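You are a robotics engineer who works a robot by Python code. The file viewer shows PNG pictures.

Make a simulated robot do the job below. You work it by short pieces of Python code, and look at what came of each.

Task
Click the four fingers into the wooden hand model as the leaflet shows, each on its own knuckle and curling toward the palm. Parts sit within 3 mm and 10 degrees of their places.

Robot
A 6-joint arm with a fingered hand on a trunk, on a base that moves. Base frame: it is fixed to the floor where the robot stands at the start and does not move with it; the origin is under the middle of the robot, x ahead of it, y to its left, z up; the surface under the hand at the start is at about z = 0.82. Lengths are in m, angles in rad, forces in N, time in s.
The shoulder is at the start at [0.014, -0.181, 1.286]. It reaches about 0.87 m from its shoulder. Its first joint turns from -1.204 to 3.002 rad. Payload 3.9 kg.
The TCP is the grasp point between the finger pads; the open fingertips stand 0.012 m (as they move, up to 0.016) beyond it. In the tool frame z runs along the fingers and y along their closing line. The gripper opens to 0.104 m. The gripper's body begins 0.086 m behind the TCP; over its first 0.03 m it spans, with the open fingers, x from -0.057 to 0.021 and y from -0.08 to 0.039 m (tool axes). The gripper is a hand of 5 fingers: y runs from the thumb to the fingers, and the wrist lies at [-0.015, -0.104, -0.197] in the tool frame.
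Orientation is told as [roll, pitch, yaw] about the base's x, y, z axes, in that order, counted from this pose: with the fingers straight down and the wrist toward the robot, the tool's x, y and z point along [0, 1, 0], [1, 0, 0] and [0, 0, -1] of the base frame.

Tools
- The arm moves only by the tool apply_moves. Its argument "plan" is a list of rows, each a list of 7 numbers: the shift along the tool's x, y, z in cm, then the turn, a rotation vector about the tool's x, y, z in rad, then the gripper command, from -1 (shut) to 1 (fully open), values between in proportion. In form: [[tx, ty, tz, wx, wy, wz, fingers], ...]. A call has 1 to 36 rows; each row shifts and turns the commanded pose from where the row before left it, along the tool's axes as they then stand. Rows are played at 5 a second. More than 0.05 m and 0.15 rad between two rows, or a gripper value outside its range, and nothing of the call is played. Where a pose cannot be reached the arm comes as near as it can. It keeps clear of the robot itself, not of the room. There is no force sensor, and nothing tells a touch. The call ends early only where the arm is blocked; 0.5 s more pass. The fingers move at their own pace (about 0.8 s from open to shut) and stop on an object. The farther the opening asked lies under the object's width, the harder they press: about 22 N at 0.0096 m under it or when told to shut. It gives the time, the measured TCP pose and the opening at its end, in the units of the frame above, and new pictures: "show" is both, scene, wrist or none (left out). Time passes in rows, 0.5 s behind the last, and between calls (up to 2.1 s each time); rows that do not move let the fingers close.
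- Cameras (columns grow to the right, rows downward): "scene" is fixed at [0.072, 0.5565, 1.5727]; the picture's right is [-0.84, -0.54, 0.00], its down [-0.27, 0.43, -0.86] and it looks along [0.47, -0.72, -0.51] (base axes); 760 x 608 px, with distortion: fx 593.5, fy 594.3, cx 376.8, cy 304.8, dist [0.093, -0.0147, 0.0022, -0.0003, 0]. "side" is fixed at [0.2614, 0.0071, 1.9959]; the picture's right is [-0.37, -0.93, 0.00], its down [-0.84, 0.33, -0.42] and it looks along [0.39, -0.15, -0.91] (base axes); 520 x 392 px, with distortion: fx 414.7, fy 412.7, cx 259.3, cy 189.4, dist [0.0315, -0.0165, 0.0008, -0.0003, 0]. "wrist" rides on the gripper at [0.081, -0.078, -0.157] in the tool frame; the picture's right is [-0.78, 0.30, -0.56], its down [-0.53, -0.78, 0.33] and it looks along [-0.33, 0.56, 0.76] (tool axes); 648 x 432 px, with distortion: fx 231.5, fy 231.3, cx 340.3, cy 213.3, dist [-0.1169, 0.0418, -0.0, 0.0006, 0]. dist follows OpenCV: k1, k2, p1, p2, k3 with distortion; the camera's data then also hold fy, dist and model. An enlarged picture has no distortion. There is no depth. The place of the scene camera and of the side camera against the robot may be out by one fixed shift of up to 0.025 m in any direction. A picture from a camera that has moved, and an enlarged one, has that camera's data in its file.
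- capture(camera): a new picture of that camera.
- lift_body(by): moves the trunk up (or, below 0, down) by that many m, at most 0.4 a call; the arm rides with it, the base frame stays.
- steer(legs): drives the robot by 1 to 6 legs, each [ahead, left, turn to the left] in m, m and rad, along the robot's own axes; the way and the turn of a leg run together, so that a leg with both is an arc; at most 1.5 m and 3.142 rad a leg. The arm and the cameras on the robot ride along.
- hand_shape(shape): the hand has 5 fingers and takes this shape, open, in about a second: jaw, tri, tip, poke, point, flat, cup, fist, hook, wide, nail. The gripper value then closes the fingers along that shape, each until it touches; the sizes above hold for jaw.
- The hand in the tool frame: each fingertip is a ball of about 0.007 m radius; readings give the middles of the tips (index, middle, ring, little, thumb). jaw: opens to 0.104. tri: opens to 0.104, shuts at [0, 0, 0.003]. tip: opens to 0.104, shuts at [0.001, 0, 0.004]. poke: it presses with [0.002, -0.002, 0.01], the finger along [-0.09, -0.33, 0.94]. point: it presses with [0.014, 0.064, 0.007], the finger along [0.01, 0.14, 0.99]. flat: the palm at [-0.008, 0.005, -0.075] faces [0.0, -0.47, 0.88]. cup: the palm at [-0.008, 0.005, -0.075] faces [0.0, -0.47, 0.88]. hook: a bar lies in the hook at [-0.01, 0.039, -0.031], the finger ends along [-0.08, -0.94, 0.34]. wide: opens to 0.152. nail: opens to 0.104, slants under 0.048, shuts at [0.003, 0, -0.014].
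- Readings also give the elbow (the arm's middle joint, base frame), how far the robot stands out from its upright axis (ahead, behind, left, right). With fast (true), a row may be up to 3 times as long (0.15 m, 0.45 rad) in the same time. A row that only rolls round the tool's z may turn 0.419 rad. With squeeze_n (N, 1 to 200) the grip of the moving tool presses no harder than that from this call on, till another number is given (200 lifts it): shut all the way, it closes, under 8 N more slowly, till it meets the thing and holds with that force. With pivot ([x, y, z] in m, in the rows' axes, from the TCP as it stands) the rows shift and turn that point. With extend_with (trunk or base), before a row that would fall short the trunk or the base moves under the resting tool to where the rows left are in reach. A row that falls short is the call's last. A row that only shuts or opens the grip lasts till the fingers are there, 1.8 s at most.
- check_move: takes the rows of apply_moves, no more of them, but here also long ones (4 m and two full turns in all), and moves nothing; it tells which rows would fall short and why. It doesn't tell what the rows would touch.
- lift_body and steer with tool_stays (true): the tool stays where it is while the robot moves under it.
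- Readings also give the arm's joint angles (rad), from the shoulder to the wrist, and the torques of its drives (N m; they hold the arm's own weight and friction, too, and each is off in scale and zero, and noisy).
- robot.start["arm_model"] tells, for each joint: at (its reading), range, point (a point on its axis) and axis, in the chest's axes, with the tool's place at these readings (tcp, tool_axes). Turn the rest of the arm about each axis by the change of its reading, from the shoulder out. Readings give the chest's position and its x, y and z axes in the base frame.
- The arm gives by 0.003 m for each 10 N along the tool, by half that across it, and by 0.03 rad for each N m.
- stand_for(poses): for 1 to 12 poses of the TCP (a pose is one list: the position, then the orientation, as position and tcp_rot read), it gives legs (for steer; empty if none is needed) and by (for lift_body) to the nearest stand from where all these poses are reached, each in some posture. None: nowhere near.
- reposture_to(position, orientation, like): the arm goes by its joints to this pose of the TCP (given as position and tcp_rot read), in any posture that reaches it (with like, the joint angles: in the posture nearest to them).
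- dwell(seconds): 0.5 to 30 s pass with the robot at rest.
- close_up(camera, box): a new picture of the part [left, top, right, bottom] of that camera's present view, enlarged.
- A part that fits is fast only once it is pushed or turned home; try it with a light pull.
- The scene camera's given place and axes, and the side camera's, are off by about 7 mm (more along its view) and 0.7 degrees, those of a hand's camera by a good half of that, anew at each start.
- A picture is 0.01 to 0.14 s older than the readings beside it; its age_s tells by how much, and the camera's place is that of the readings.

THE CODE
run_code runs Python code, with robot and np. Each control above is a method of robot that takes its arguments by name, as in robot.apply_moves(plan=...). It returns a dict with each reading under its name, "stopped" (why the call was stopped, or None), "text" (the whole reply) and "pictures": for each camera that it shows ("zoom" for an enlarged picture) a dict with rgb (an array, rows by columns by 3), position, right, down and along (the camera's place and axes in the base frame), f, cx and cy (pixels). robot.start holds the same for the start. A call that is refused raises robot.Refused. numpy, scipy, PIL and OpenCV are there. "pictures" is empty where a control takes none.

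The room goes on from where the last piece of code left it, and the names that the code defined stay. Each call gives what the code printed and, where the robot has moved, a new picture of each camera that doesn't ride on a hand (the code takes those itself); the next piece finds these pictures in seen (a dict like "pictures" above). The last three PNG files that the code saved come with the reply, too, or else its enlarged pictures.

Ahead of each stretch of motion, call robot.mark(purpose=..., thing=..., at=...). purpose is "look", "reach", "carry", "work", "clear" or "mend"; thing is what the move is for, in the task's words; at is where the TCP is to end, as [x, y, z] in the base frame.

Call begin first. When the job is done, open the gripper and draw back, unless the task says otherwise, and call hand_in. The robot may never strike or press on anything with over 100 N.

Request:
begin()

```text
The code runs in /workdir/runs/start0.
time: 0.0
position: [0.4363, -0.2615, 1.2083]
tcp_rot: [0.002, -0.001, 0.001]
width: 0.1034
shape: jaw
fingertips: [[0.0065, 0.058, 0.003], [-0.0113, 0.0589, 0.0043], [-0.029, 0.0589, -0.0001], [-0.0422, 0.057, -0.0195], [0.0003, -0.0597, 0.0017]]
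joint angles: [-0.08, 2.543, 0.0, 2.377, 1.417, -0.436, 1.307]
joint torques: [8.42, 5.29, -0.54, -6.27, -0.44, 0.32, 0.08]
elbow: [0.0706, -0.3695, 1.5553]
trunk travel left (down, up): [-0.388, 0.069]
robot x, y, heading: [0.0024, 0.001, -0.003]
stands out: [0.512, 0.284, 0.284, 0.448]
chest position: [-0.0255, -0.0049, 1.2838]
chest axes: [[0.9999, 0.0, -0.0141], [0.0, 1.0, 0.0029], [0.0141, -0.0029, 0.9999]]
at 0 s; pictures: scene, side
```

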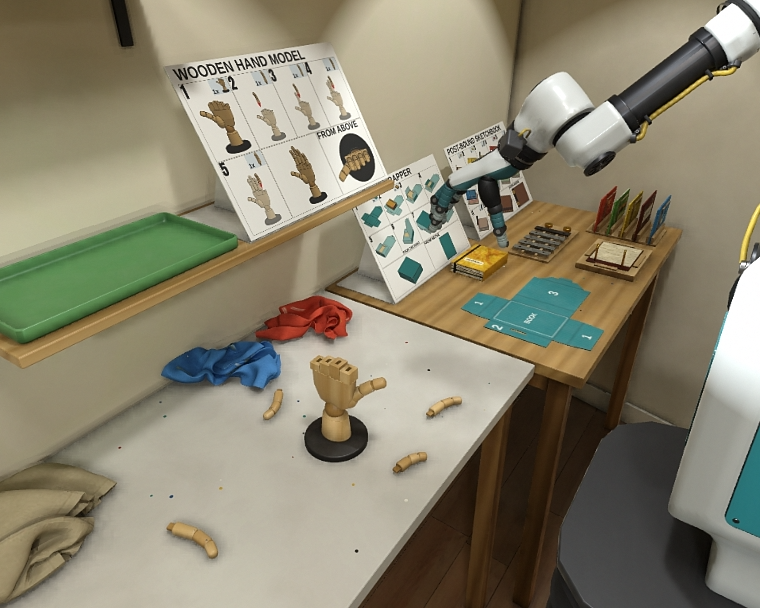

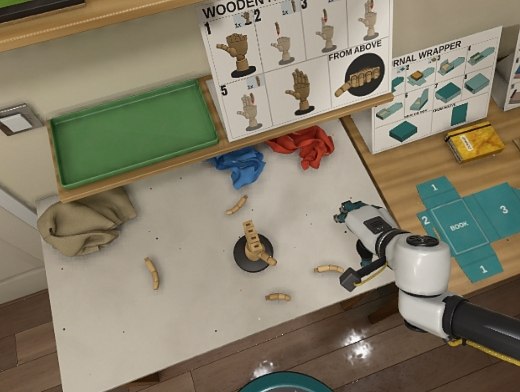

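```python
from PIL import Image
import json
print({k:v for k,v in robot.start.items() if k not in('pictures','text')})
def cu(cam,box,name):
    r=robot.close_up(camera=cam,box=box)
    p=r['pictures']['zoom']
    Image.fromarray(p['rgb']).save(name)
    return p
a=cu('scene',[160,35,400,245],'a.png')
b=cu('side',[195,0,400,145],'b.png')
c=cu('scene',[285,340,405,470],'c.png')
print(a['rgb'].shape, {k:v for k,v in a.items() if k!='rgb'})
```

```text
{'stopped': None, 'time': 0.0, 'position': [0.4363, -0.2615, 1.2083], 'tcp_rot': [0.002, -0.001, 0.001], 'width': 0.1034, 'shape': 'jaw', 'fingertips': [[0.0065, 0.058, 0.003], [-0.0113, 0.0589, 0.0043], [-0.029, 0.0589, -0.0001], [-0.0422, 0.057, -0.0195], [0.0003, -0.0597, 0.0017]], 'joint angles': [-0.08, 2.543, 0.0, 2.377, 1.417, -0.436, 1.307], 'joint torques': [8.42, 5.29, -0.54, -6.27, -0.44, 0.32, 0.08], 'elbow': [0.0706, -0.3695, 1.5553], 'trunk travel left (down, up)': [-0.388, 0.069], 'robot x, y, heading': [0.0024, 0.001, -0.003], 'stands out': [0.512, 0.284, 0.284, 0.448], 'chest position': [-0.0255, -0.0049, 1.2838], 'chest axes': [[0.9999, 0.0, -0.0141], [0.0, 1.0, 0.0029], [0.0141, -0.0029, 0.9999]], 'arm_model': {'at': [-0.07941, 2.54277, 0.0, 2.37731, 1.41721, -0.43633, 1.3076], 'range': [[-1.15192, 2.96706], [-0.40143, 2.56563], [0.0, 0.0], [0.03491, 2.51327], [-2.86234, 2.86234], [-2.00713, 2.00713], [-3.00197, 3.00197]], 'point': [[0.0396, -0.1078, 0.0014], [0.0396, -0.1775, 0.0016], [0.0461, -0.2333, 0.0835], [0.091, -0.3633, 0.2723], [0.1762, -0.3356, 0.2246], [0.3557, -0.2681, 0.1272], [0.3894, -0.2683, 0.0837]], 'axis': [[0.0, -1.0, 0.0029], [-0.9969, 0.0003, 0.0791], [0.0, 0.0, 0.0], [0.0446, 0.8276, 0.5595], [0.6427, 0.405, -0.6503], [0.7626, -0.2575, 0.5934], [0.6133, -0.0038, -0.7898]], 'slides':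 [False, False, False, False, False, False, False], 'tcp': [0.463, -0.254, -0.0686], 'tool_axes': [[0.0001, 1.0, -0.0047], [0.9999, 0.0, 0.0145], [0.0145, -0.0047, -0.9999]]}}
(607, 760, 3) {'position': array([0.072 , 0.5565, 1.5727]), 'right': array([-0.8404, -0.542 ,  0.    ]), 'down': array([-0.2748,  0.426 , -0.862 ]), 'along': array([ 0.4672, -0.7244, -0.507 ]), 'f': 1745.5, 'cx': 660.6, 'cy': 780.6, 'age_s': 0.116}
at 0 s; pictures: a.png, b.png, c.png
```

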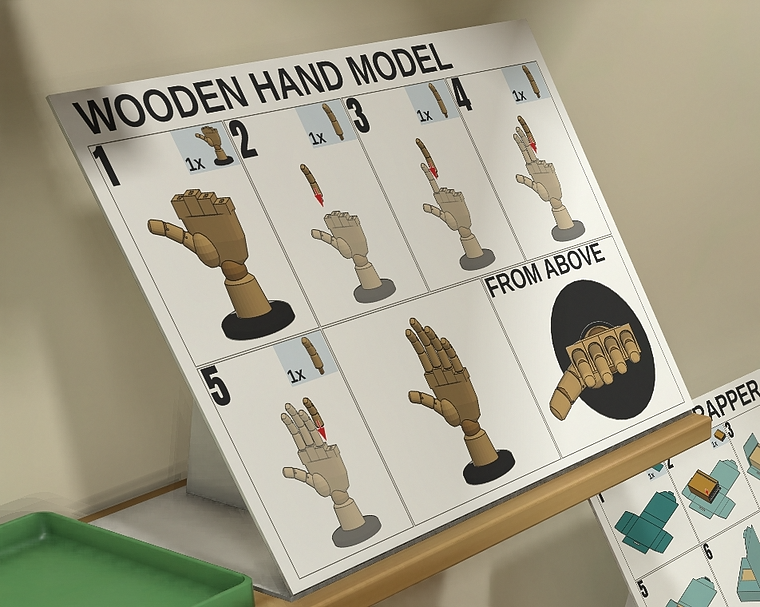

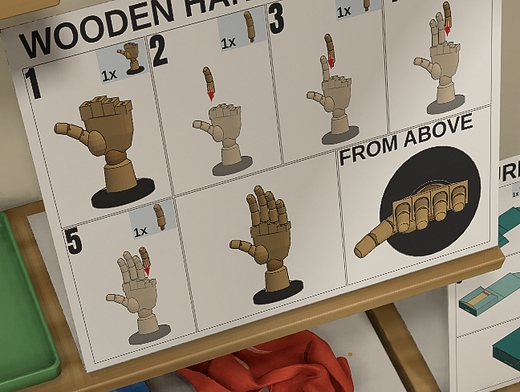

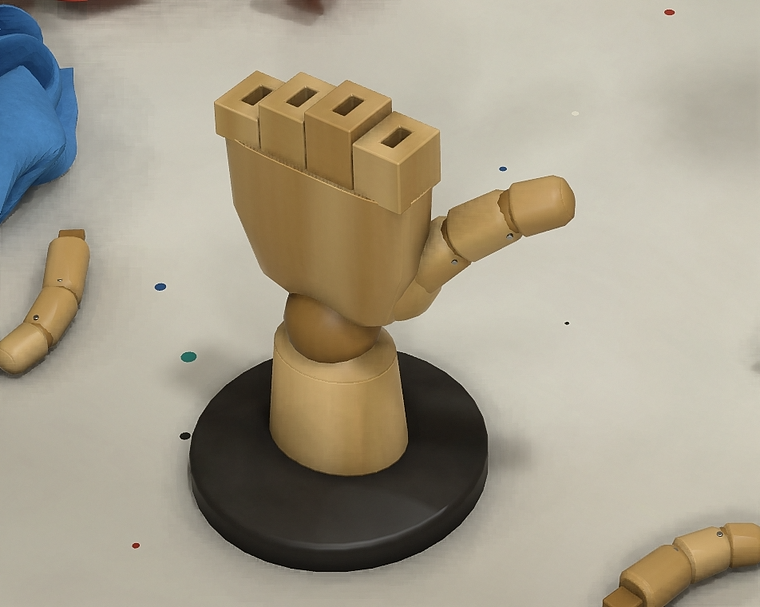

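```python
a=cu('scene',[215,60,345,165],'a.png')
b=cu('scene',[215,120,385,235],'b.png')
c=cu('side',[280,45,400,135],'c.png')
```

```text
at 0 s; pictures: a.png, b.png, c.png
```

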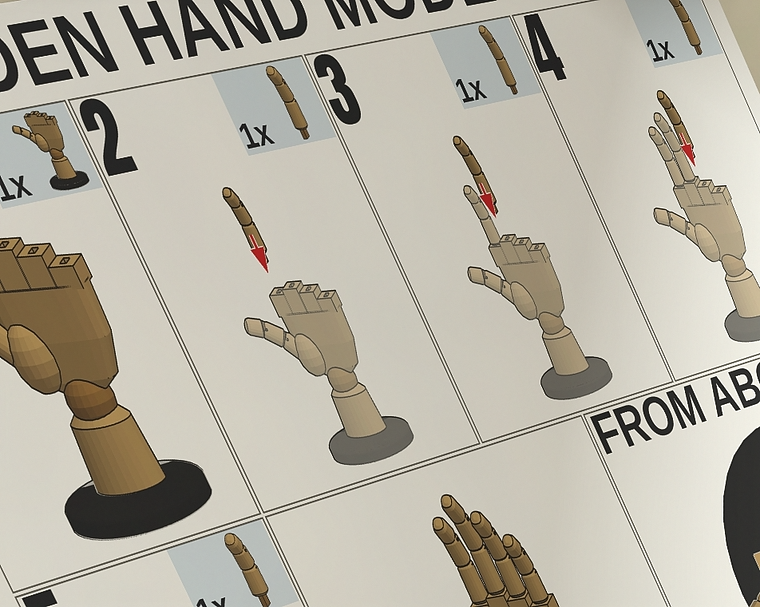

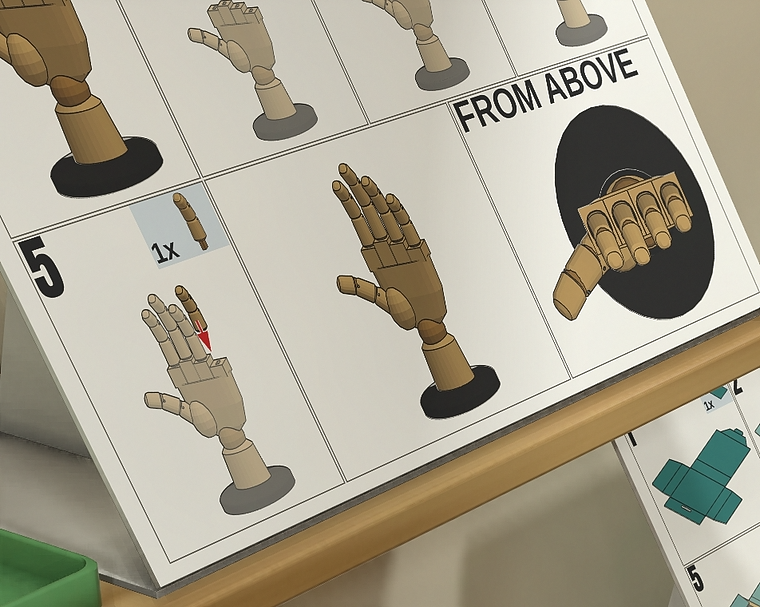

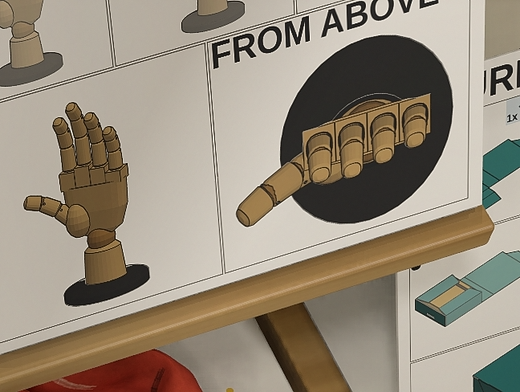

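```python
def cu2(cam,box):
    r=robot.close_up(camera=cam,box=box)
    return r['pictures']['zoom']
def tile(ps,name,nc=2):
    ims=[p['rgb'] if isinstance(p,dict) else p for p in ps]
    h=max(i.shape[0] for i in ims);w=max(i.shape[1] for i in ims)
    nr=(len(ims)+nc-1)//nc
    o=np.zeros((h*nr,w*nc,3),np.uint8)
    for k,i in enumerate(ims):
        o[(k//nc)*h:(k//nc)*h+i.shape[0],(k%nc)*w:(k%nc)*w+i.shape[1]]=i
    Image.fromarray(o).save(name)
S={}
ctr={'A':(193,540),'B':(273,404),'C':(410,463),'D':(444,406)}
for k,(u,v) in ctr.items():
    S[k]=cu2('scene',[u-45,v-36,u+45,v+36])
tile(list(S.values()),'a.png')
T={}
ctr={'A':(152,273),'B':(237,205),'C':(278,297),'D':(329,269),'H':(256,246)}
for k,(u,v) in ctr.items():
    T[k]=cu2('side',[u-36,v-27,u+36,v+27])
tile(list(T.values()),'b.png',3)
for k in S: print(k,S[k]['rgb'].shape,S[k]['f'],S[k]['cx'],S[k]['cy'])
for k in T: print(k,T[k]['rgb'].shape,T[k]['f'],T[k]['cx'],T[k]['cy'])
```

```text
A (607, 760, 3) 5128.8 1930.3 -1675.8
B (607, 760, 3) 5037.5 1254.7 -530.9
C (607, 760, 3) 5042.5 99.4 -1025.7
D (607, 760, 3) 5033.6 -187.4 -548.7
A (392, 520, 3) 3001.5 1033.2 -409.8
B (392, 520, 3) 2992.2 420.7 82.6
C (392, 520, 3) 3002.0 124.6 -584.3
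D (392, 520, 3) 3001.5 -243.4 -381.4
H (392, 520, 3) 2995.0 283.7 -214.4
at 0 s; pictures: a.png, b.png
```

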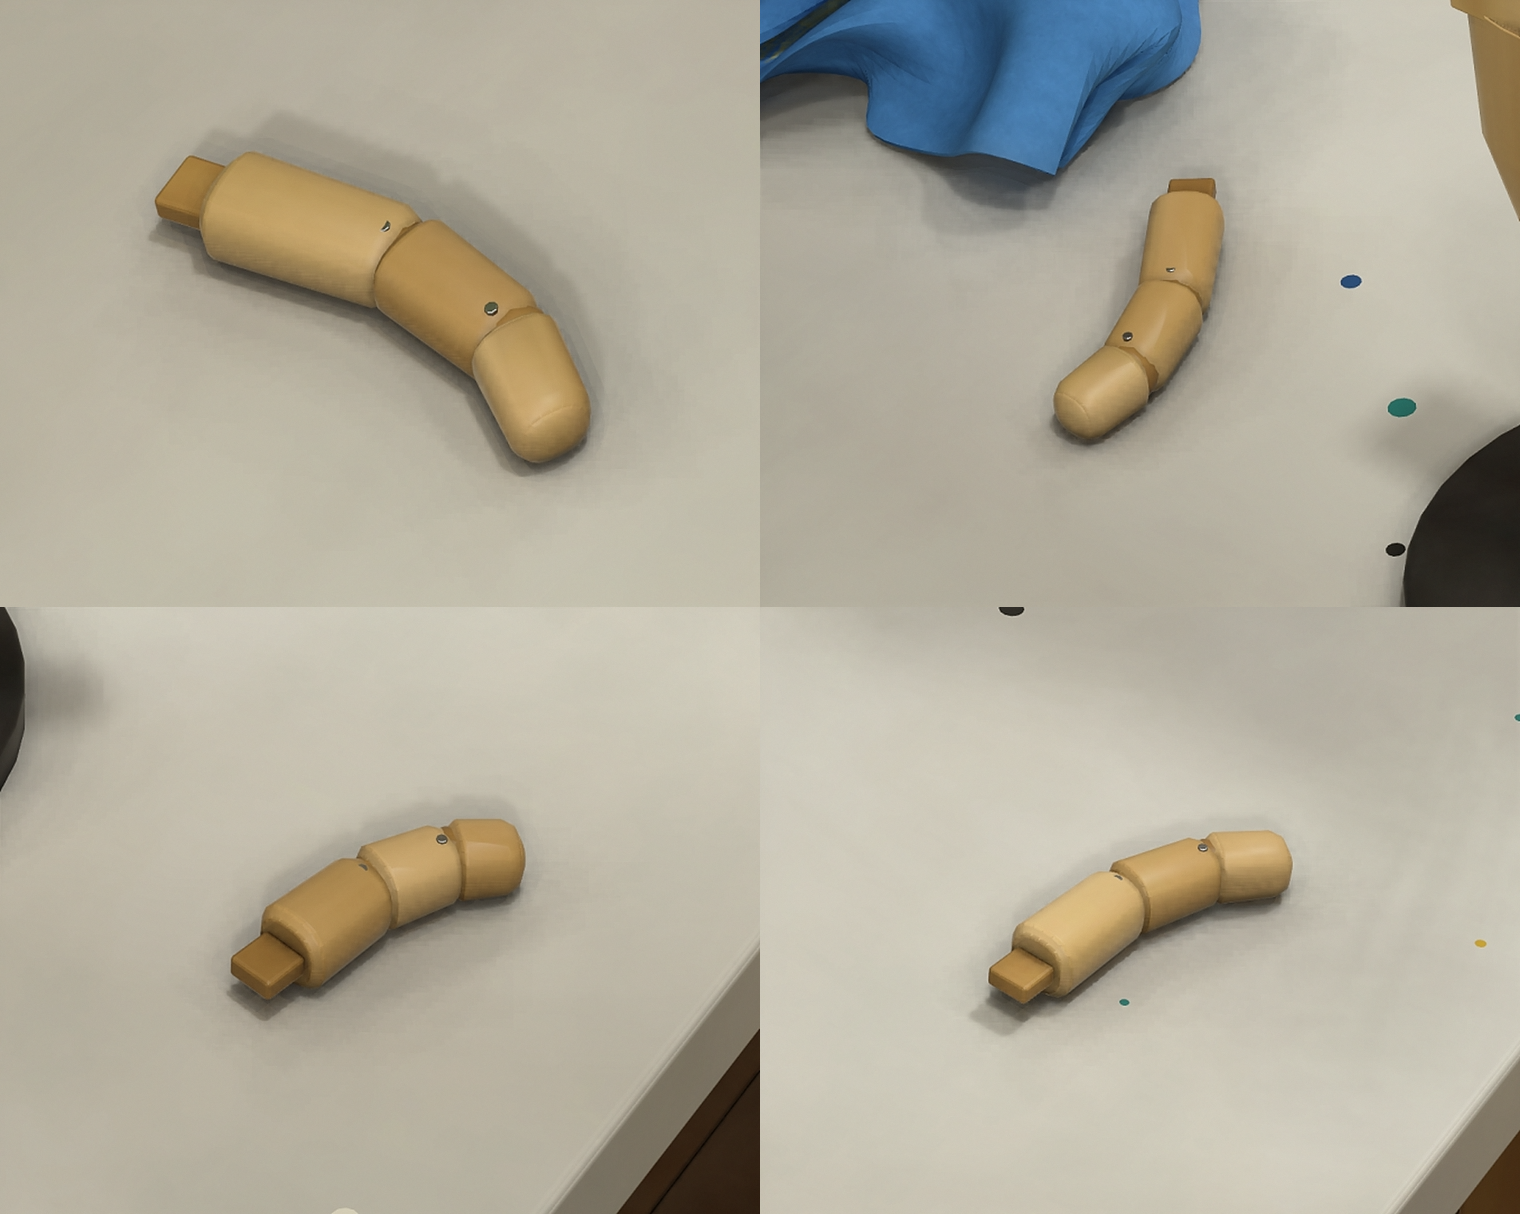

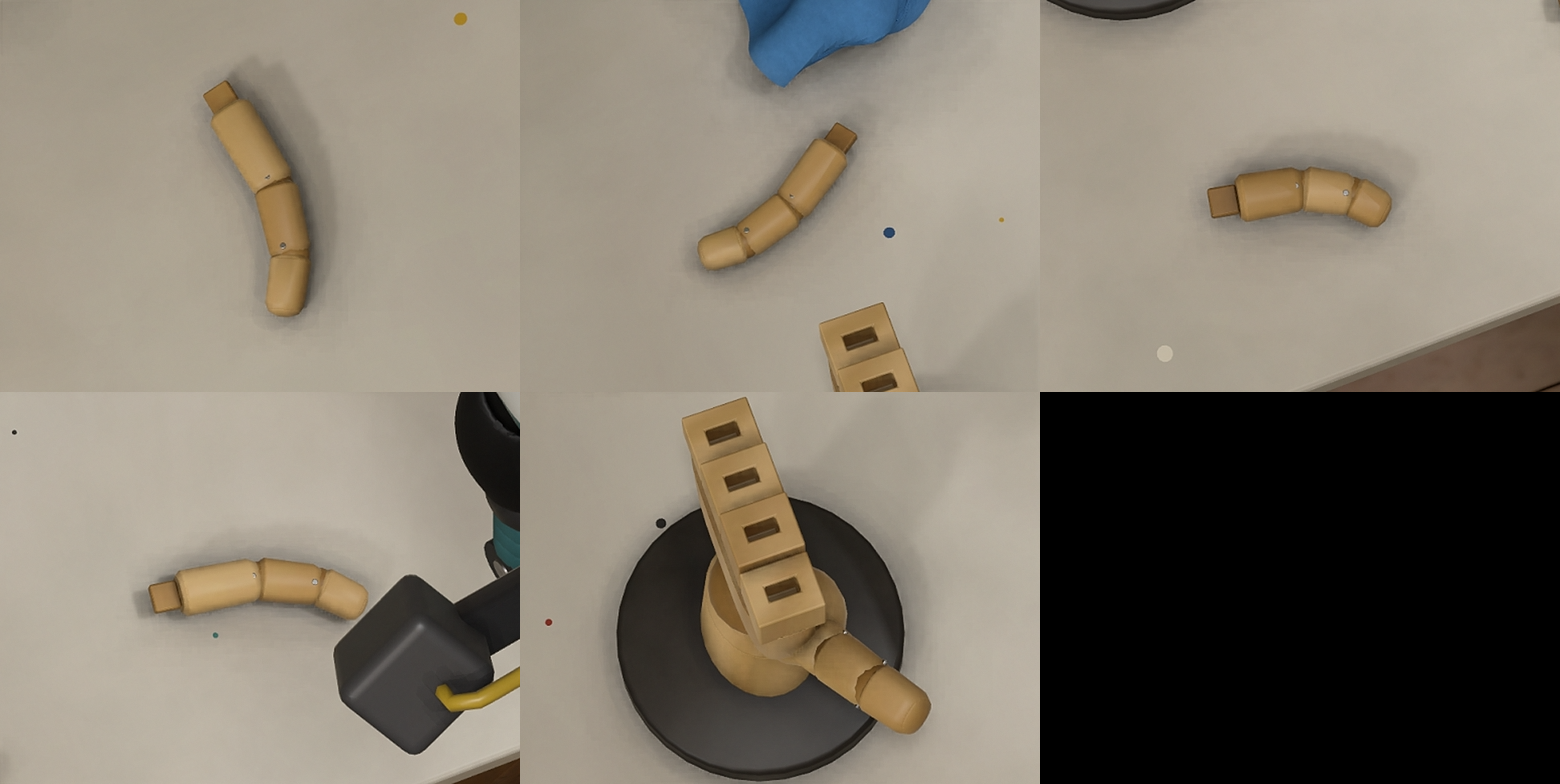

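```python
r=robot.capture(camera='wrist')
w0=r['pictures']['wrist']
print({k:v for k,v in w0.items() if k!='rgb'})
print(r['text'])
Image.fromarray(w0['rgb']).resize((1296,864),Image.LANCZOS).save('a.png')
h1=cu('scene',[415,140,555,255],'b.png')
h2=cu('side',[315,190,435,295],'c.png')
print({k:v for k,v in h1.items() if k!='rgb'})
print({k:v for k,v in h2.items() if k!='rgb'})
print({k:{a:b for a,b in v.items() if a!='rgb'} for k,v in robot.start['pictures'].items()})
```

```text
{'position': array([ 0.3587, -0.1789,  1.3642]), 'right': array([ 0.2972, -0.7779,  0.5536]), 'down': array([-0.7768, -0.5341, -0.3335]), 'along': array([ 0.5552, -0.3309, -0.7631]), 'f': 231.5, 'cx': 340.3, 'cy': 213.3, 'fy': 231.3, 'dist': array([-0.1169,  0.0418, -0.    ,  0.0006,  0.    ]), 'model': 'radial', 'age_s': 0.11}
taken
{'position': array([0.072 , 0.5565, 1.5727]), 'right': array([-0.8404, -0.542 ,  0.    ]), 'down': array([-0.2748,  0.426 , -0.862 ]), 'along': array([ 0.4672, -0.7244, -0.507 ]), 'f': 3152.4, 'cx': -190.4, 'cy': 869.4, 'age_s': 0.116}
{'position': array([0.2614, 0.0071, 1.9959]), 'right': array([-0.3669, -0.9303,  0.    ]), 'down': array([-0.845 ,  0.3333, -0.4181]), 'along': array([ 0.389 , -0.1534, -0.9084]), 'f': 1542.4, 'cx': -168.5, 'cy': -1.9, 'age_s': 0.124}
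{'scene': {'position': array([0.072 , 0.5565, 1.5727]), 'right': array([-0.8404, -0.542 ,  0.    ]), 'down': array([-0.2748,  0.426 , -0.862 ]), 'along': array([ 0.4672, -0.7244, -0.507 ]), 'f': 593.5, 'cx': 376.8, 'cy': 304.8, 'fy': 594.3, 'dist': array([ 0.093 , -0.0147,  0.0022, -0.0003,  0.    ]), 'model': 'radial', 'age_s': 0.116}, 'wrist': {'position': array([ 0.3587, -0.1789,  1.3642]), 'right': array([ 0.2972, -0.7779,  0.5536]), 'down': array([-0.7768, -0.5341, -0.3335]), 'along': array([ 0.5552, -0.3309, -0.7631]), 'f': 231.5, 'cx': 340.3, 'cy': 213.3, 'fy': 231.3, 'dist': array([-0.1169,  0.0418, -0.    ,  0.0006,  0.    ]), 'model': 'radial', 'age_s': 0.11}, 'side': {'position': array([0.2614, 0.0071, 1.9959]), 'right': array([-0.3669, -0.9303,  0.    ]), 'down': array([-0.845 ,  0.3333, -0.4181]), 'along': array([ 0.389 , -0.1534, -0.9084]), 'f': 414.7, 'cx': 259.3, 'cy': 189.4, 'fy': 412.7, 'dist': array([ 0.0315, -0.0165,  0.0008, -0.0003,  0.    ]), 'model': 'radial', 'age_s': 0.124}}
at 0 s; pictures: a.png, b.png, c.png
```

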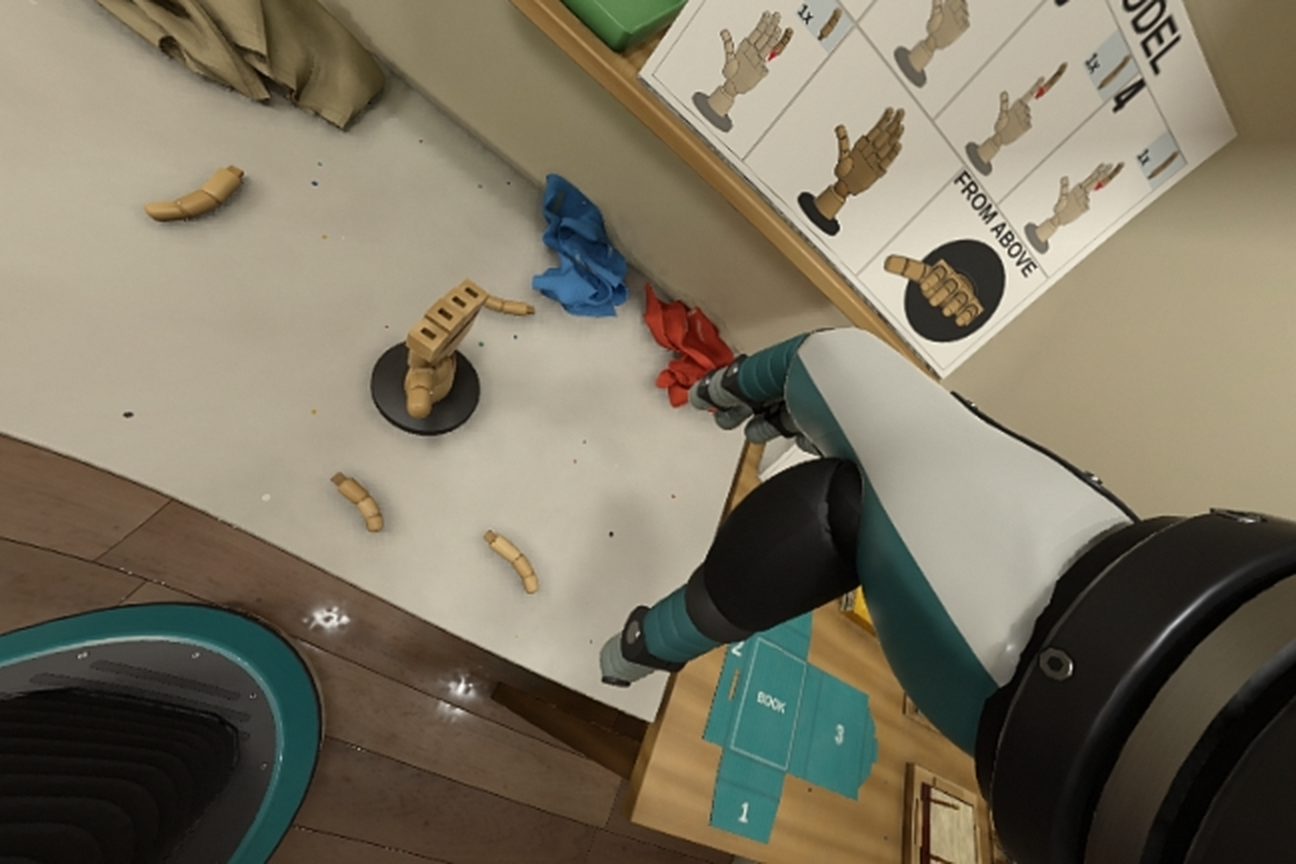

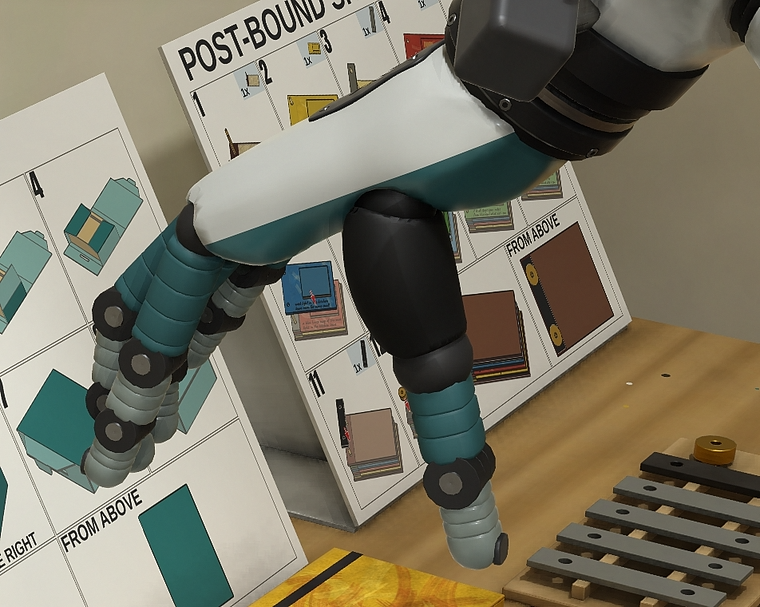

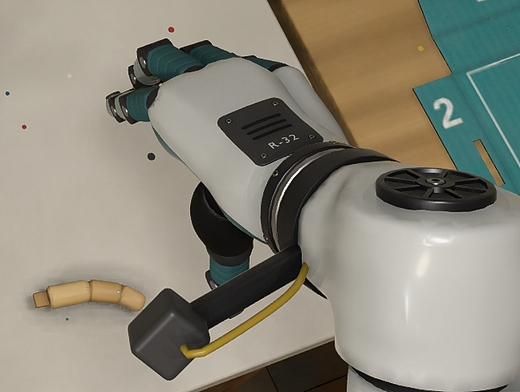

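```python
import cv2
from scipy.spatial.transform import Rotation as Rot
from scipy.optimize import least_squares
from scipy import ndimage as ndi
np.set_printoptions(precision=4,suppress=True,linewidth=160)
def Rc(p):
    M=np.array([p['right'],p['down'],p['along']],float)
    U,_,Vt=np.linalg.svd(M); return U@Vt
def norm_xy(p,uv):
    uv=np.atleast_2d(np.array(uv,float))
    K=np.array([[p['f'],0,p['cx']],[0,p.get('fy',p['f']),p['cy']],[0,0,1]])
    if 'dist' in p:
        return cv2.undistortPointsIter(uv.reshape(-1,1,2),K,np.array(p['dist']),None,None,(3,100,1e-10)).reshape(-1,2)
    return (uv-K[:2,2])/[K[0,0],K[1,1]]
def ray0(p,uv):
    n=norm_xy(p,uv); d=np.c_[n,np.ones(len(n))]@Rc(p)
    return np.array(p['position']),d/np.linalg.norm(d,axis=1)[:,None]
def onz0(p,uv,z):
    o,d=ray0(p,uv); return o+d*((z-o[2])/d[:,2])[:,None]
def specks(p,sig,thr=18,amin=4,amax=900):
    im=p['rgb'].astype(np.float32)
    k=int(sig)*2+1
    bg=cv2.medianBlur(p['rgb'],k).astype(np.float32)
    df=np.linalg.norm(cv2.GaussianBlur(im,(0,0),0.7)-bg,axis=2)
    lab,n=ndi.label(df>thr)
    out=[]
    for i,sl in enumerate(ndi.find_objects(lab)):
        m=lab[sl]==i+1
        a=m.sum()
        if a<amin or a>amax: continue
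        h,w=m.shape
        if a<0.6*h*w or max(h,w)>2.4*min(h,w): continue
        if sl[0].start<3 or sl[1].start<3 or sl[0].stop>im.shape[0]-3 or sl[1].stop>im.shape[1]-3: continue
        wv=df[sl]*m
        yy,xx=np.mgrid[sl]
        u,v=(wv*xx).sum()/wv.sum(),(wv*yy).sum()/wv.sum()
        b=bg[int(v),int(u)]
        if b.min()<110 or b.max()-b.min()>40: continue
        out.append((u,v,a,im[int(round(v)),int(round(u))]))
    return out
SP={'scene':[],'side':[],'wrist':[]}
def scan(cam,boxes,sig):
    res=[]
    for b in boxes:
        p=cu2(cam,b)
        for u,v,a,c in specks(p,sig):
            X=onz0(p,[u,v],0.82)[0]
            if 0.3<X[0]<0.95 and -0.38<X[1]<0.5:
                res.append(dict(n=norm_xy(p,[u,v])[0],X=X,a=a,c=c,cam={k:v for k,v in p.items() if k!='rgb'}))
    return res
SP['scene']=scan('scene',[[x,y,x+150,y+120] for x in range(60,460,125) for y in (290,390,485)],16)
SP['side']=scan('side',[[x,y,x+100,y+75] for x in range(40,350,80) for y in (130,190,250,310)],14)
SP['wrist']=scan('wrist',[[x,y,x+135,y+90] for x in range(20,320,110) for y in (40,115,190,265)],14)
for k in SP:
    print(k)
    for s in sorted(SP[k],key=lambda s:s['X'][1]): print('  ',s['X'][:2],s['a'],s['c'])
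Image.fromarray(w0['rgb']).save('a.png')
```

```text
scene
   [ 0.4036 -0.3792] 38 [ 58. 119. 109.]
   [ 0.5278 -0.3514] 129 [48. 46. 41.]
   [ 0.3423 -0.333 ] 4 [73. 55. 32.]
   [ 0.3427 -0.3239] 4 [77. 56. 33.]
   [ 0.8125 -0.3219] 5 [122. 110.  99.]
   [ 0.6135 -0.3209] 24 [219. 215. 194.]
   [ 0.3428 -0.3204] 4 [136. 121.  97.]
   [ 0.7581 -0.3136] 57 [149. 138. 125.]
   [ 0.7581 -0.3135] 60 [148. 135. 122.]
   [ 0.7886 -0.3116] 56 [148. 139. 126.]
   [ 0.3433 -0.3053] 4 [148. 132. 108.]
   [ 0.3778 -0.2978] 44 [223. 186.  74.]
   [ 0.3436 -0.2964] 4 [82. 62. 35.]
   [ 0.3438 -0.2935] 4 [148. 132. 109.]
   [ 0.3445 -0.2703] 4 [150. 135. 112.]
   [ 0.6183 -0.2688] 49 [ 54.  86. 126.]
   [ 0.3449 -0.2589] 4 [70. 51. 28.]
   [ 0.4675 -0.2587] 4 [185. 181. 166.]
   [ 0.3452 -0.2506] 4 [72. 51. 26.]
   [ 0.3454 -0.2449] 4 [77. 56. 31.]
   [ 0.3456 -0.2393] 4 [79. 59. 35.]
   [ 0.4365 -0.2361] 29 [ 74. 135. 122.]
   [ 0.4365 -0.2361] 31 [ 68. 123. 111.]
   [ 0.3464 -0.2176] 4 [143. 127. 104.]
   [ 0.7166 -0.2   ] 5 [145. 130. 104.]
   [ 0.3471 -0.1966] 4 [140. 129. 112.]
   [ 0.5396 -0.1965] 25 [37. 35. 28.]
   [ 0.5395 -0.1964] 24 [48. 46. 38.]
   [ 0.7118 -0.1947] 6 [142. 128. 103.]
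   [ 0.7098 -0.1926] 6 [143. 128. 101.]
   [ 0.7085 -0.1911] 5 [137. 123.  97.]
   [ 0.3478 -0.1762] 4 [138. 127. 111.]
   [ 0.3482 -0.1636] 4 [54. 39. 24.]
   [ 0.7746 -0.1521] 4 [120. 120. 113.]
   [ 0.3487 -0.1513] 4 [134. 122. 104.]
   [ 0.5698 -0.1457] 4 [47. 43. 34.]
   [ 0.3491 -0.1391] 4 [138. 126. 108.]
   [ 0.3495 -0.1272] 4 [140. 127. 110.]
   [ 0.3496 -0.1247] 4 [142. 130. 111.]
   [ 0.694  -0.1244] 104 [ 44.  79. 119.]
   [ 0.6939 -0.1243] 104 [ 42.  76. 117.]
   [ 0.3497 -0.1202] 4 [60. 45. 28.]
   [ 0.3501 -0.1107] 4 [144. 131. 111.]
   [ 0.3504 -0.1018] 4 [58. 42. 25.]
   [ 0.6566 -0.0966] 185 [ 39. 106.  94.]
   [ 0.633  -0.0959] 4 [47. 43. 34.]
   [ 0.6331 -0.0951] 4 [150. 147. 136.]
   [ 0.3509 -0.0859] 4 [63. 47. 29.]
   [ 0.4487 -0.0799] 5 [152. 147. 134.]
   [ 0.6314 -0.0743] 4 [150. 146. 136.]
   [ 0.3514 -0.0726] 4 [148. 136. 117.]
   [ 0.3513 -0.072 ] 9 [93. 70. 42.]
   [ 0.3517 -0.0653] 4 [211. 194. 167.]
   [ 0.3944 -0.0292] 222 [210. 203. 179.]
   [ 0.3944 -0.0291] 224 [210. 205. 181.]
   [ 0.4833 -0.0098] 170 [183. 147.  37.]
   [ 0.4833 -0.0097] 170 [181. 144.  35.]
   [ 0.6071 -0.004 ] 56 [132.  42.  29.]
   [ 0.3643 -0.0015] 4 [185. 180. 164.]
   [0.8769 0.0421] 160 [31. 90. 79.]
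   [0.4088 0.0889] 256 [45. 42. 36.]
   [0.6741 0.0986] 46 [200. 193. 170.]
   [0.6611 0.111 ] 205 [180. 143.  34.]
   [0.661  0.1111] 202 [179. 142.  33.]
   [0.8776 0.1372] 133 [118.  38.  25.]
   [0.7153 0.1641] 264 [ 38.  70. 106.]
   [0.7152 0.1642] 255 [ 40.  72. 107.]
   [0.7437 0.179 ] 114 [ 38. 107.  96.]
   [0.7437 0.1791] 115 [ 38. 108.  97.]
   [0.6764 0.1922] 21 [156. 151. 136.]
side
   [ 0.5412 -0.3784] 113 [46. 44. 39.]
   [ 0.433 -0.348] 4 [45. 43. 35.]
   [ 0.6284 -0.3471] 21 [196. 186. 167.]
   [ 0.6015 -0.2942] 44 [139.  55.  42.]
   [ 0.6328 -0.2935] 40 [ 51.  74. 106.]
   [ 0.4473 -0.26  ] 22 [ 75. 108. 100.]
   [ 0.5518 -0.2194] 18 [47. 42. 34.]
   [ 0.5519 -0.2194] 17 [31. 27. 19.]
   [ 0.6964 -0.1919] 18 [158. 129.  62.]
   [ 0.7084 -0.1455] 67 [ 44.  70. 103.]
   [ 0.6414 -0.0796] 59 [37. 34. 31.]
   [ 0.4032 -0.0487] 113 [193. 183. 163.]
   [ 0.4031 -0.0486] 110 [193. 183. 163.]
   [ 0.4933 -0.0287] 82 [169. 133.  52.]
   [ 0.6188 -0.0227] 31 [122.  48.  37.]
   [0.8925 0.0248] 87 [32. 82. 70.]
   [0.4171 0.0715] 109 [67. 65. 60.]
   [0.417  0.0715] 109 [68. 65. 62.]
   [0.686  0.0818] 17 [181. 171. 149.]
   [0.6725 0.0945] 89 [162. 127.  35.]
   [0.8921 0.1215] 64 [108.  34.  23.]
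   [0.727  0.1485] 109 [39. 64. 92.]
   [0.7558 0.1637] 48 [40. 96. 85.]
   [0.627 0.193] 14 [136. 130. 118.]
   [0.4594 0.2241] 14 [198. 187. 166.]
   [0.5061 0.3021] 57 [ 51.  74. 105.]
   [0.5061 0.3021] 56 [ 51.  72. 103.]
   [0.7157 0.3615] 17 [183. 172. 150.]
   [0.4358 0.4049] 54 [180. 141.  45.]
   [0.7383 0.4224] 95 [128.  41.  29.]
   [0.5719 0.4471] 132 [ 45.  71. 103.]
wrist
   [ 0.5517 -0.3775] 112 [45. 42. 36.]
   [ 0.5518 -0.3774] 123 [46. 42. 35.]
   [ 0.6398 -0.3464] 19 [201. 191. 165.]
   [ 0.3977 -0.3216] 36 [185. 151.  74.]
   [ 0.3977 -0.3216] 42 [190. 156.  76.]
   [ 0.3326 -0.299 ] 198 [86. 72. 61.]
   [ 0.6132 -0.293 ] 49 [141.  49.  36.]
   [ 0.6447 -0.2925] 40 [ 48.  73. 104.]
   [ 0.458  -0.2581] 26 [ 78. 118. 104.]
   [ 0.458  -0.2581] 30 [ 74. 117. 103.]
   [ 0.458  -0.2581] 28 [ 75. 114. 100.]
   [ 0.5638 -0.2176] 22 [44. 41. 30.]
   [ 0.5639 -0.2175] 17 [23. 19.  7.]
   [ 0.8156 -0.198 ] 24 [116. 116. 109.]
   [ 0.7099 -0.1903] 19 [154. 125.  59.]
   [ 0.3492 -0.1645] 461 [219. 216. 208.]
   [ 0.7224 -0.1435] 72 [40. 69. 98.]
   [ 0.7224 -0.1435] 61 [ 44.  74. 107.]
   [ 0.684  -0.1147] 114 [37. 97. 83.]
   [ 0.6841 -0.1147] 133 [32. 89. 77.]
   [ 0.4147 -0.0443] 243 [196. 188. 161.]
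   [ 0.4147 -0.0443] 262 [188. 177. 151.]
   [ 0.6168 -0.0391] 5 [55. 49. 38.]
   [ 0.506  -0.0245] 145 [169. 132.  41.]
   [ 0.6332 -0.0189] 37 [127.  47.  33.]
   [0.9104 0.028 ] 71 [32. 79. 67.]
   [0.9104 0.028 ] 70 [35. 89. 74.]
   [0.4294 0.0777] 304 [51. 48. 41.]
   [0.702  0.0869] 24 [197. 186. 157.]
   [0.7022 0.087 ] 24 [185. 174. 148.]
   [0.6886 0.0998] 123 [175. 136.  33.]
   [0.6887 0.0999] 119 [165. 128.  31.]
   [0.9112 0.1262] 57 [106.  35.  22.]
   [0.7444 0.1545] 139 [37. 63. 90.]
   [0.7443 0.1546] 145 [39. 67. 96.]
   [0.7736 0.1699] 61 [38. 95. 80.]
   [0.7736 0.1699] 63 [ 40. 103.  88.]
   [0.7045 0.185 ] 7 [147. 137. 117.]
at 0 s; pictures: a.png
```

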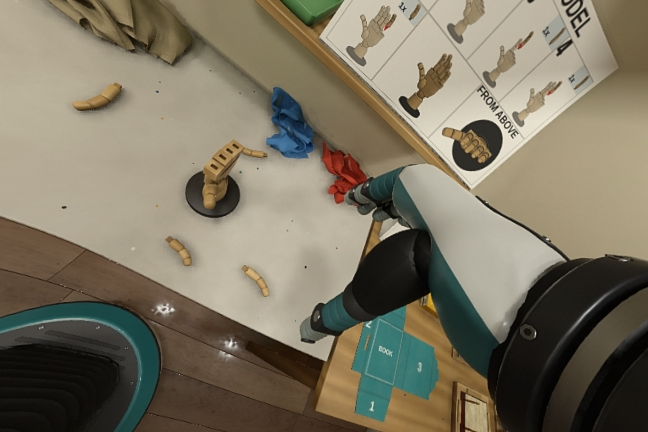

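```python
ref={ # side xy : scene xy, wrist xy
'k1':((0.5412,-0.3784),(0.5278,-0.3514),(0.5517,-0.3775)),
'w1':((0.6284,-0.3471),(0.6135,-0.3209),(0.6398,-0.3464)),
'y0':(None,(0.3778,-0.2978),(0.3977,-0.3216)),
'r1':((0.6015,-0.2942),None,(0.6132,-0.293)),
'b1':((0.6328,-0.2935),(0.6183,-0.2688),(0.6447,-0.2925)),
'g1':((0.4473,-0.26),(0.4365,-0.2361),(0.458,-0.2581)),
'k2':((0.5518,-0.2194),(0.5396,-0.1965),(0.5638,-0.2176)),
'y1':((0.6964,-0.1919),None,(0.7099,-0.1903)),
'b2':((0.7084,-0.1455),(0.694,-0.1244),(0.7224,-0.1435)),
'g2':(None,(0.6566,-0.0966),(0.684,-0.1147)),
'w2':((0.4032,-0.0487),(0.3944,-0.0292),(0.4147,-0.0443)),
'y2':((0.4933,-0.0287),(0.4833,-0.0098),(0.506,-0.0245)),
'r2':((0.6188,-0.0227),(0.6071,-0.004),(0.6332,-0.0189)),
'g3':((0.8925,0.0248),(0.8769,0.0421),(0.9104,0.028)),
'k3':((0.4171,0.0715),(0.4088,0.0889),(0.4294,0.0777)),
'w3':((0.686,0.0818),(0.6741,0.0986),(0.702,0.0869)),
'y3':((0.6725,0.0945),(0.6611,0.111),(0.6886,0.0998)),
'r3':((0.8921,0.1215),(0.8776,0.1372),(0.9112,0.1262)),
'b3':((0.727,0.1485),(0.7153,0.1641),(0.7444,0.1545)),
'g4':((0.7558,0.1637),(0.7437,0.179),(0.7736,0.1699)),
}
T0=np.array([[0,1,0],[1,0,0],[0,0,-1.]]).T
def pose(r):
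    return np.array(r['position'],float), Rot.from_euler('xyz',r['tcp_rot']).as_matrix()@T0
OBS=[] # (point name, cam kind, camdict, normalized xy, sigma(rad))
for nm,t in ref.items():
    for cam,xy in zip(('side','scene','wrist'),t):
        if xy is None: continue
        ss=[s for s in SP[cam] if np.linalg.norm(s['X'][:2]-xy)<0.001]
        OBS.append((nm,cam,ss[0]['cam'],np.mean([s['n'] for s in ss],0),{'side':2e-4,'scene':1.5e-4,'wrist':4e-4}[cam]))
print(len(OBS))
K1=cu('scene',[312,347,364,388],'a.png')
K2=cu2('side',[228,215,278,255]); Image.fromarray(K2['rgb']).resize((1040,784),Image.LANCZOS).save('b.png')
K3=cu2('wrist',[185,132,260,190]); Image.fromarray(K3['rgb']).resize((1296,864),Image.LANCZOS).save('c.png')
for K in (K1,K2,K3): print(K['rgb'].shape,K['f'],K['cx'],K['cy'])
```

```text
56
(607, 760, 3) 8686.0 946.4 -610.8
(392, 520, 3) 4045.7 321.0 -250.5
(436, 648, 3) 1608.4 1181.2 600.7
at 0 s; pictures: a.png, b.png, c.png
```

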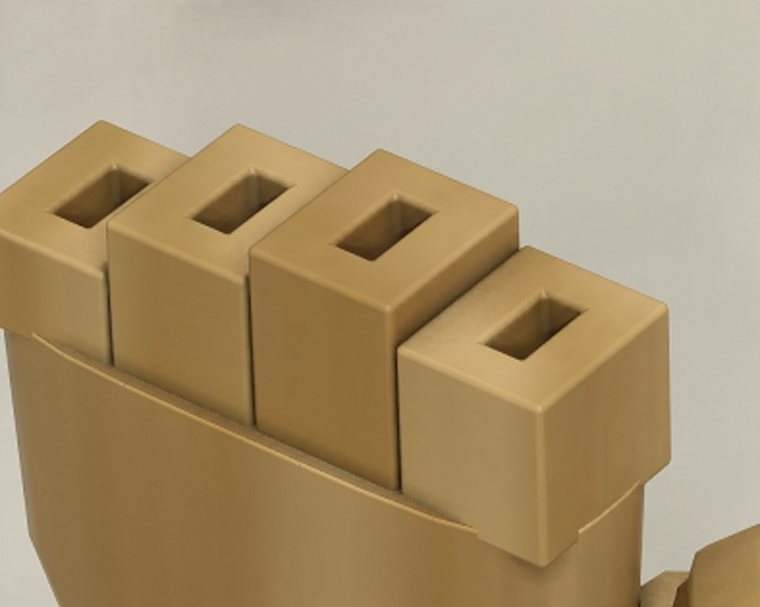

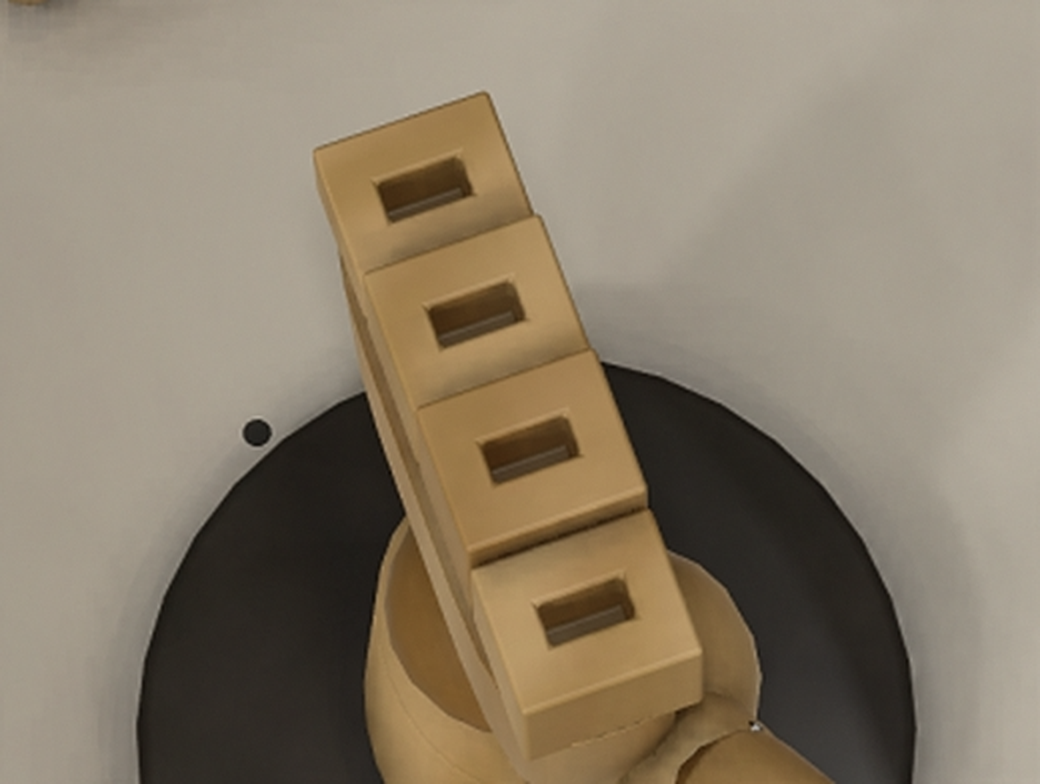

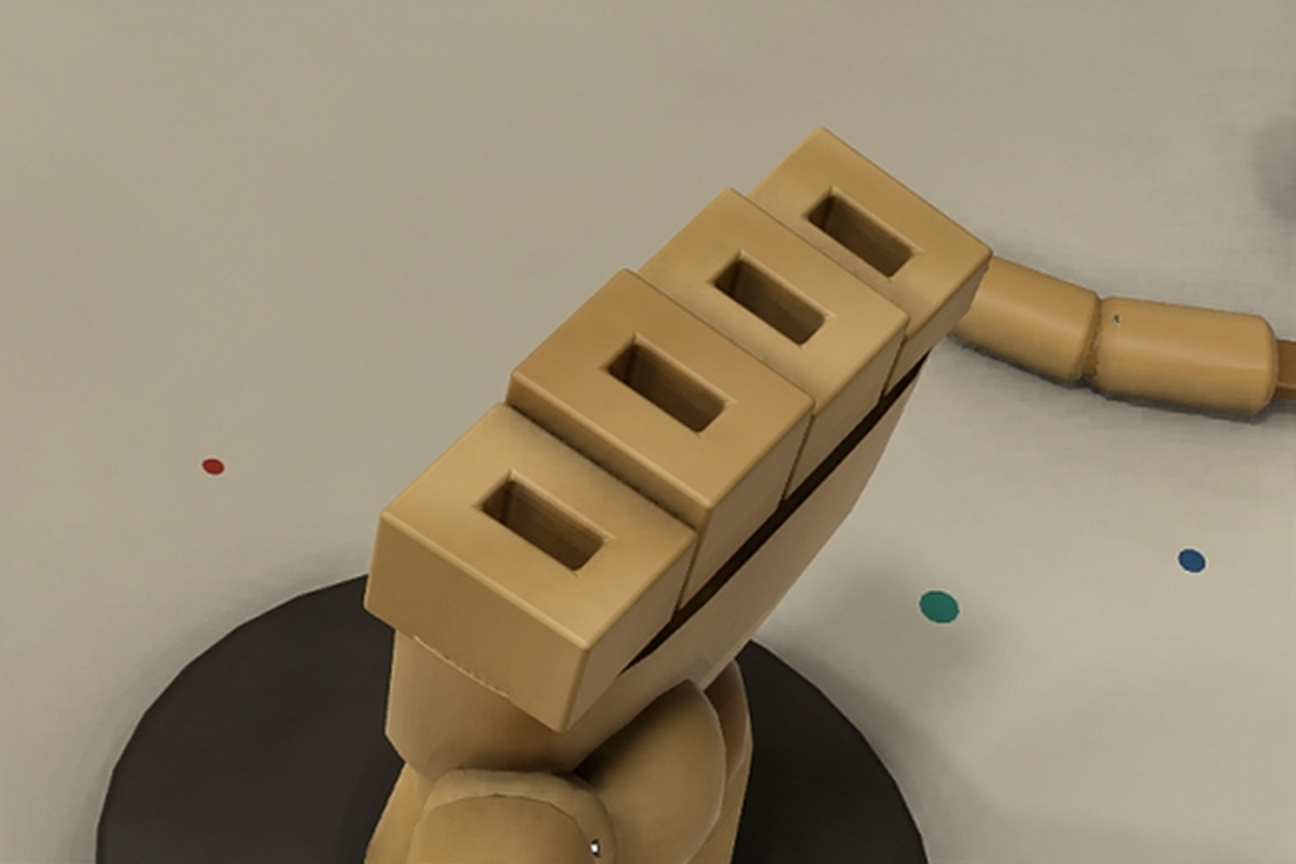

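```python
def strip(p): return {k:v for k,v in p.items() if k!='rgb'}
def addobs(nm,cam,p,uv,spx,sc=(1,1)):
    uv=(np.array(uv,float)+0.5)/sc-0.5
    OBS.append((nm,cam,strip(p),norm_xy(p,uv)[0],spx/p['f']))
sl_scene={0:[(522,361),(479,342),(544,287),(588,310)],1:[(372,263),(331,244),(396,191),(438,212)],2:[(227,236),(187,217),(254,165),(294,186)],3:[(87,229),(48,211),(116,162),None]}
sl_side={0:[(548,648),(532,601),(627,572),(637,617)],1:[(492,486),(476,441),(570,412),(581,455)],2:[(439,349),(423,305),(516,278),(527,319)],3:[(388,224),(372,179),(464,152),(475,194)]}
sl_wr={0:[(474,505),(513,467),(615,534),(578,573)],1:[(601,369),(638,332),(736,399),(700,435)],2:[(708,282),(743,249),(836,313),(803,346)],3:[(803,215),(835,185),(923,247),(892,279)]}
for i in range(4):
    for j in range(4):
        if sl_scene[i][j]: addobs(('slot',i,j),'scene',K1,sl_scene[i][j],2.5)
        addobs(('slot',i,j),'side',K2,sl_side[i][j],1.5,(2,2))
        addobs(('slot',i,j),'wrist',K3,sl_wr[i][j],1.2,(2,864/436))
p0,R0=pose(robot.start)
ft=np.array(robot.start['fingertips'])
KNOWN={'idx0':p0+R0@ft[0],'th0':p0+R0@ft[4]}
addobs('idx0','scene',h1,(105,466),6); addobs('th0','scene',h1,(474,545),6)
addobs('idx0','wrist',w0,(705,392),2,(2,2)); addobs('th0','wrist',w0,(618,665),2,(2,2))
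SPN=list(ref)
# params: scene(6) side(6) wrist(6) shift(3) zt(1) hand(x,y,yaw,pitch,h0..h3,sw,sl)=10, specks 2 each, per-wrist-pose noise 6 each
def camfix(kind,p,x,extra=None):
    o=np.array(p['position'],float); R=Rc(p)
    i={'scene':0,'side':6,'wrist':12}[kind]
    o=o+R.T@x[i:i+3]
    R=Rot.from_rotvec(x[i+3:i+6]).as_matrix().T@R
    if kind!='wrist': o=o+x[18:21]
    if extra is not None:
        o=o+extra[:3]; R=R@Rot.from_rotvec(extra[3:]).as_matrix().T
    return o,R
def slotc(x,i):
    hx,hy,yaw,pt=x[22:26]
    return np.array([hx+i*pt*np.cos(yaw),hy+i*pt*np.sin(yaw),x[26+i]])
def point(nm,x):
    if nm in KNOWN: return KNOWN[nm]
    if isinstance(nm,tuple):
        _,i,j=nm; yaw=x[24]
        a,b=[(-1,1),(1,1),(1,-1),(-1,-1)][j]
        return slotc(x,i)+a*x[30]/2*np.array([np.cos(yaw),np.sin(yaw),0])+b*x[31]/2*np.array([-np.sin(yaw),np.cos(yaw),0])
    k=SPN.index(nm); return np.array([x[32+2*k],x[33+2*k],x[21]])
def wkey(p): return tuple(np.round(np.r_[p['position'],p['along']],4))
def BA(x0=None,verbose=True):
    keys=[]
    for o in OBS:
        if o[1]=='wrist' and wkey(o[2]) not in keys: keys.append(wkey(o[2]))
    n0=32+2*len(SPN)
    x=np.zeros(n0+6*len(keys))
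    x[21]=0.82; x[22:32]=[0.54,-0.07,0,0.022,1,1,1,1,0.007,0.013]
    for k,nm in enumerate(SPN):
        o=[o for o in OBS if o[0]==nm][0]
        c,R=np.array(o[2]['position']),Rc(o[2]); d=np.r_[o[3],1]@R
        x[32+2*k:34+2*k]=(c+d*(0.82-c[2])/d[2])[:2]
    if x0 is not None: x[:32]=x0[:32]
    grp={}
    for o in OBS: grp.setdefault((o[1],wkey(o[2])),[]).append(o)
    def res(x):
        r=[]
        for (kind,key),os in grp.items():
            ex=x[n0+6*keys.index(key):][:6] if kind=='wrist' else None
            c,R=camfix(kind,os[0][2],x,ex)
            q=(np.array([point(o[0],x) for o in os])-c)@R.T
            r.append(((q[:,:2]/q[:,2:]-np.array([o[3] for o in os]))/np.array([o[4] for o in os])[:,None]).ravel())
        pr=np.r_[x[0:3]/[.004,.004,.007],x[3:6]/.008,x[6:9]/[.004,.004,.007],x[9:12]/.008,x[12:15]/[.0025,.0025,.004],x[15:18]/.005,x[18:21]/.013,(x[21]-0.82)/0.005]
        ex=(x[n0:].reshape(-1,6)/[.0004,.0004,.0004,.0015,.0015,.0015]).ravel()
        return np.concatenate(r+[pr,ex])
    s=least_squares(res,x,x_scale=0.001,loss='soft_l1',f_scale=2)
    x=s.x
    cov=np.linalg.inv(s.jac.T@s.jac); sd=np.sqrt(np.diag(cov))
    if verbose:
        print('rms',np.sqrt(np.mean(s.fun**2)),'max',np.abs(s.fun).max())
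        print('scene',x[:6],'\nside',x[6:12],'\nwrist',x[12:18],sd[12:18],'\nshift',x[18:21],'zt',x[21],sd[21],'\nhand',x[22:32],'\n  sd',sd[22:32])
        print('extra',x[n0:].reshape(-1,6))
    global WEX
    WEX={k:x[n0+6*i:n0+6*i+6] for i,k in enumerate(keys)}
    return x
X=BA()
def cam(kind,p): return camfix(kind,p,X,WEX.get(wkey(p)) if kind=='wrist' else None)
def ray(kind,p,uv):
    o,R=cam(kind,p); n=norm_xy(p,uv); d=np.c_[n,np.ones(len(n))]@R
    return o,d/np.linalg.norm(d,axis=1)[:,None]
def onz(kind,p,uv,z):
    o,d=ray(kind,p,uv); return o+d*((z-o[2])/d[:,2])[:,None]
def proj(kind,p,P):
    o,R=cam(kind,p); q=(np.atleast_2d(P)-o)@R.T; n=q[:,:2]/q[:,2:]
    if 'dist' in p:
        k1,k2,p1,p2,k3=p['dist']; r2=(n**2).sum(1); f=1+k1*r2+k2*r2**2+k3*r2**3
        n=np.c_[n[:,0]*f+2*p1*n[:,0]*n[:,1]+p2*(r2+2*n[:,0]**2), n[:,1]*f+p1*(r2+2*n[:,1]**2)+2*p2*n[:,0]*n[:,1]]
    return n*[p['f'],p.get('fy',p['f'])]+[p['cx'],p['cy']]
def tri(*obs):
    A=np.zeros((3,3));b=np.zeros(3);L=[]
    for kind,p,uv in obs:
        o,d=ray(kind,p,uv); M=np.eye(3)-np.outer(d[0],d[0]); A+=M; b+=M@o; L.append((M,o))
    P=np.linalg.solve(A,b)
    return P,max(np.linalg.norm(M@(P-o)) for M,o in L)
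```

```text
rms 0.43743753464289187 max 1.663038141354727
scene [-0.0011 -0.0012 -0.0023  0.005   0.001  -0.002 ] 
side [ 0.0013 -0.0005  0.0028 -0.0055 -0.0045  0.0047] 
wrist [ 0.0012  0.0032  0.0046  0.0011  0.0039 -0.0031] [0.0011 0.0012 0.0021 0.0024 0.0022 0.003 ] 
shift [ 0.0142 -0.0103  0.0088] zt 0.8209958056859747 0.003083908129658201 
hand [ 0.5614 -0.1036 -0.0346  0.0214  0.9919  0.9967  0.9917  0.9838  0.0065  0.0124] 
  sd [0.0016 0.0018 0.0041 0.0002 0.0022 0.0021 0.0022 0.0022 0.0001 0.0001]
extra [[-0.     -0.0001 -0.     -0.0004 -0.0002  0.0002]]
at 0 s; pictures: none, as the robot has not moved
```

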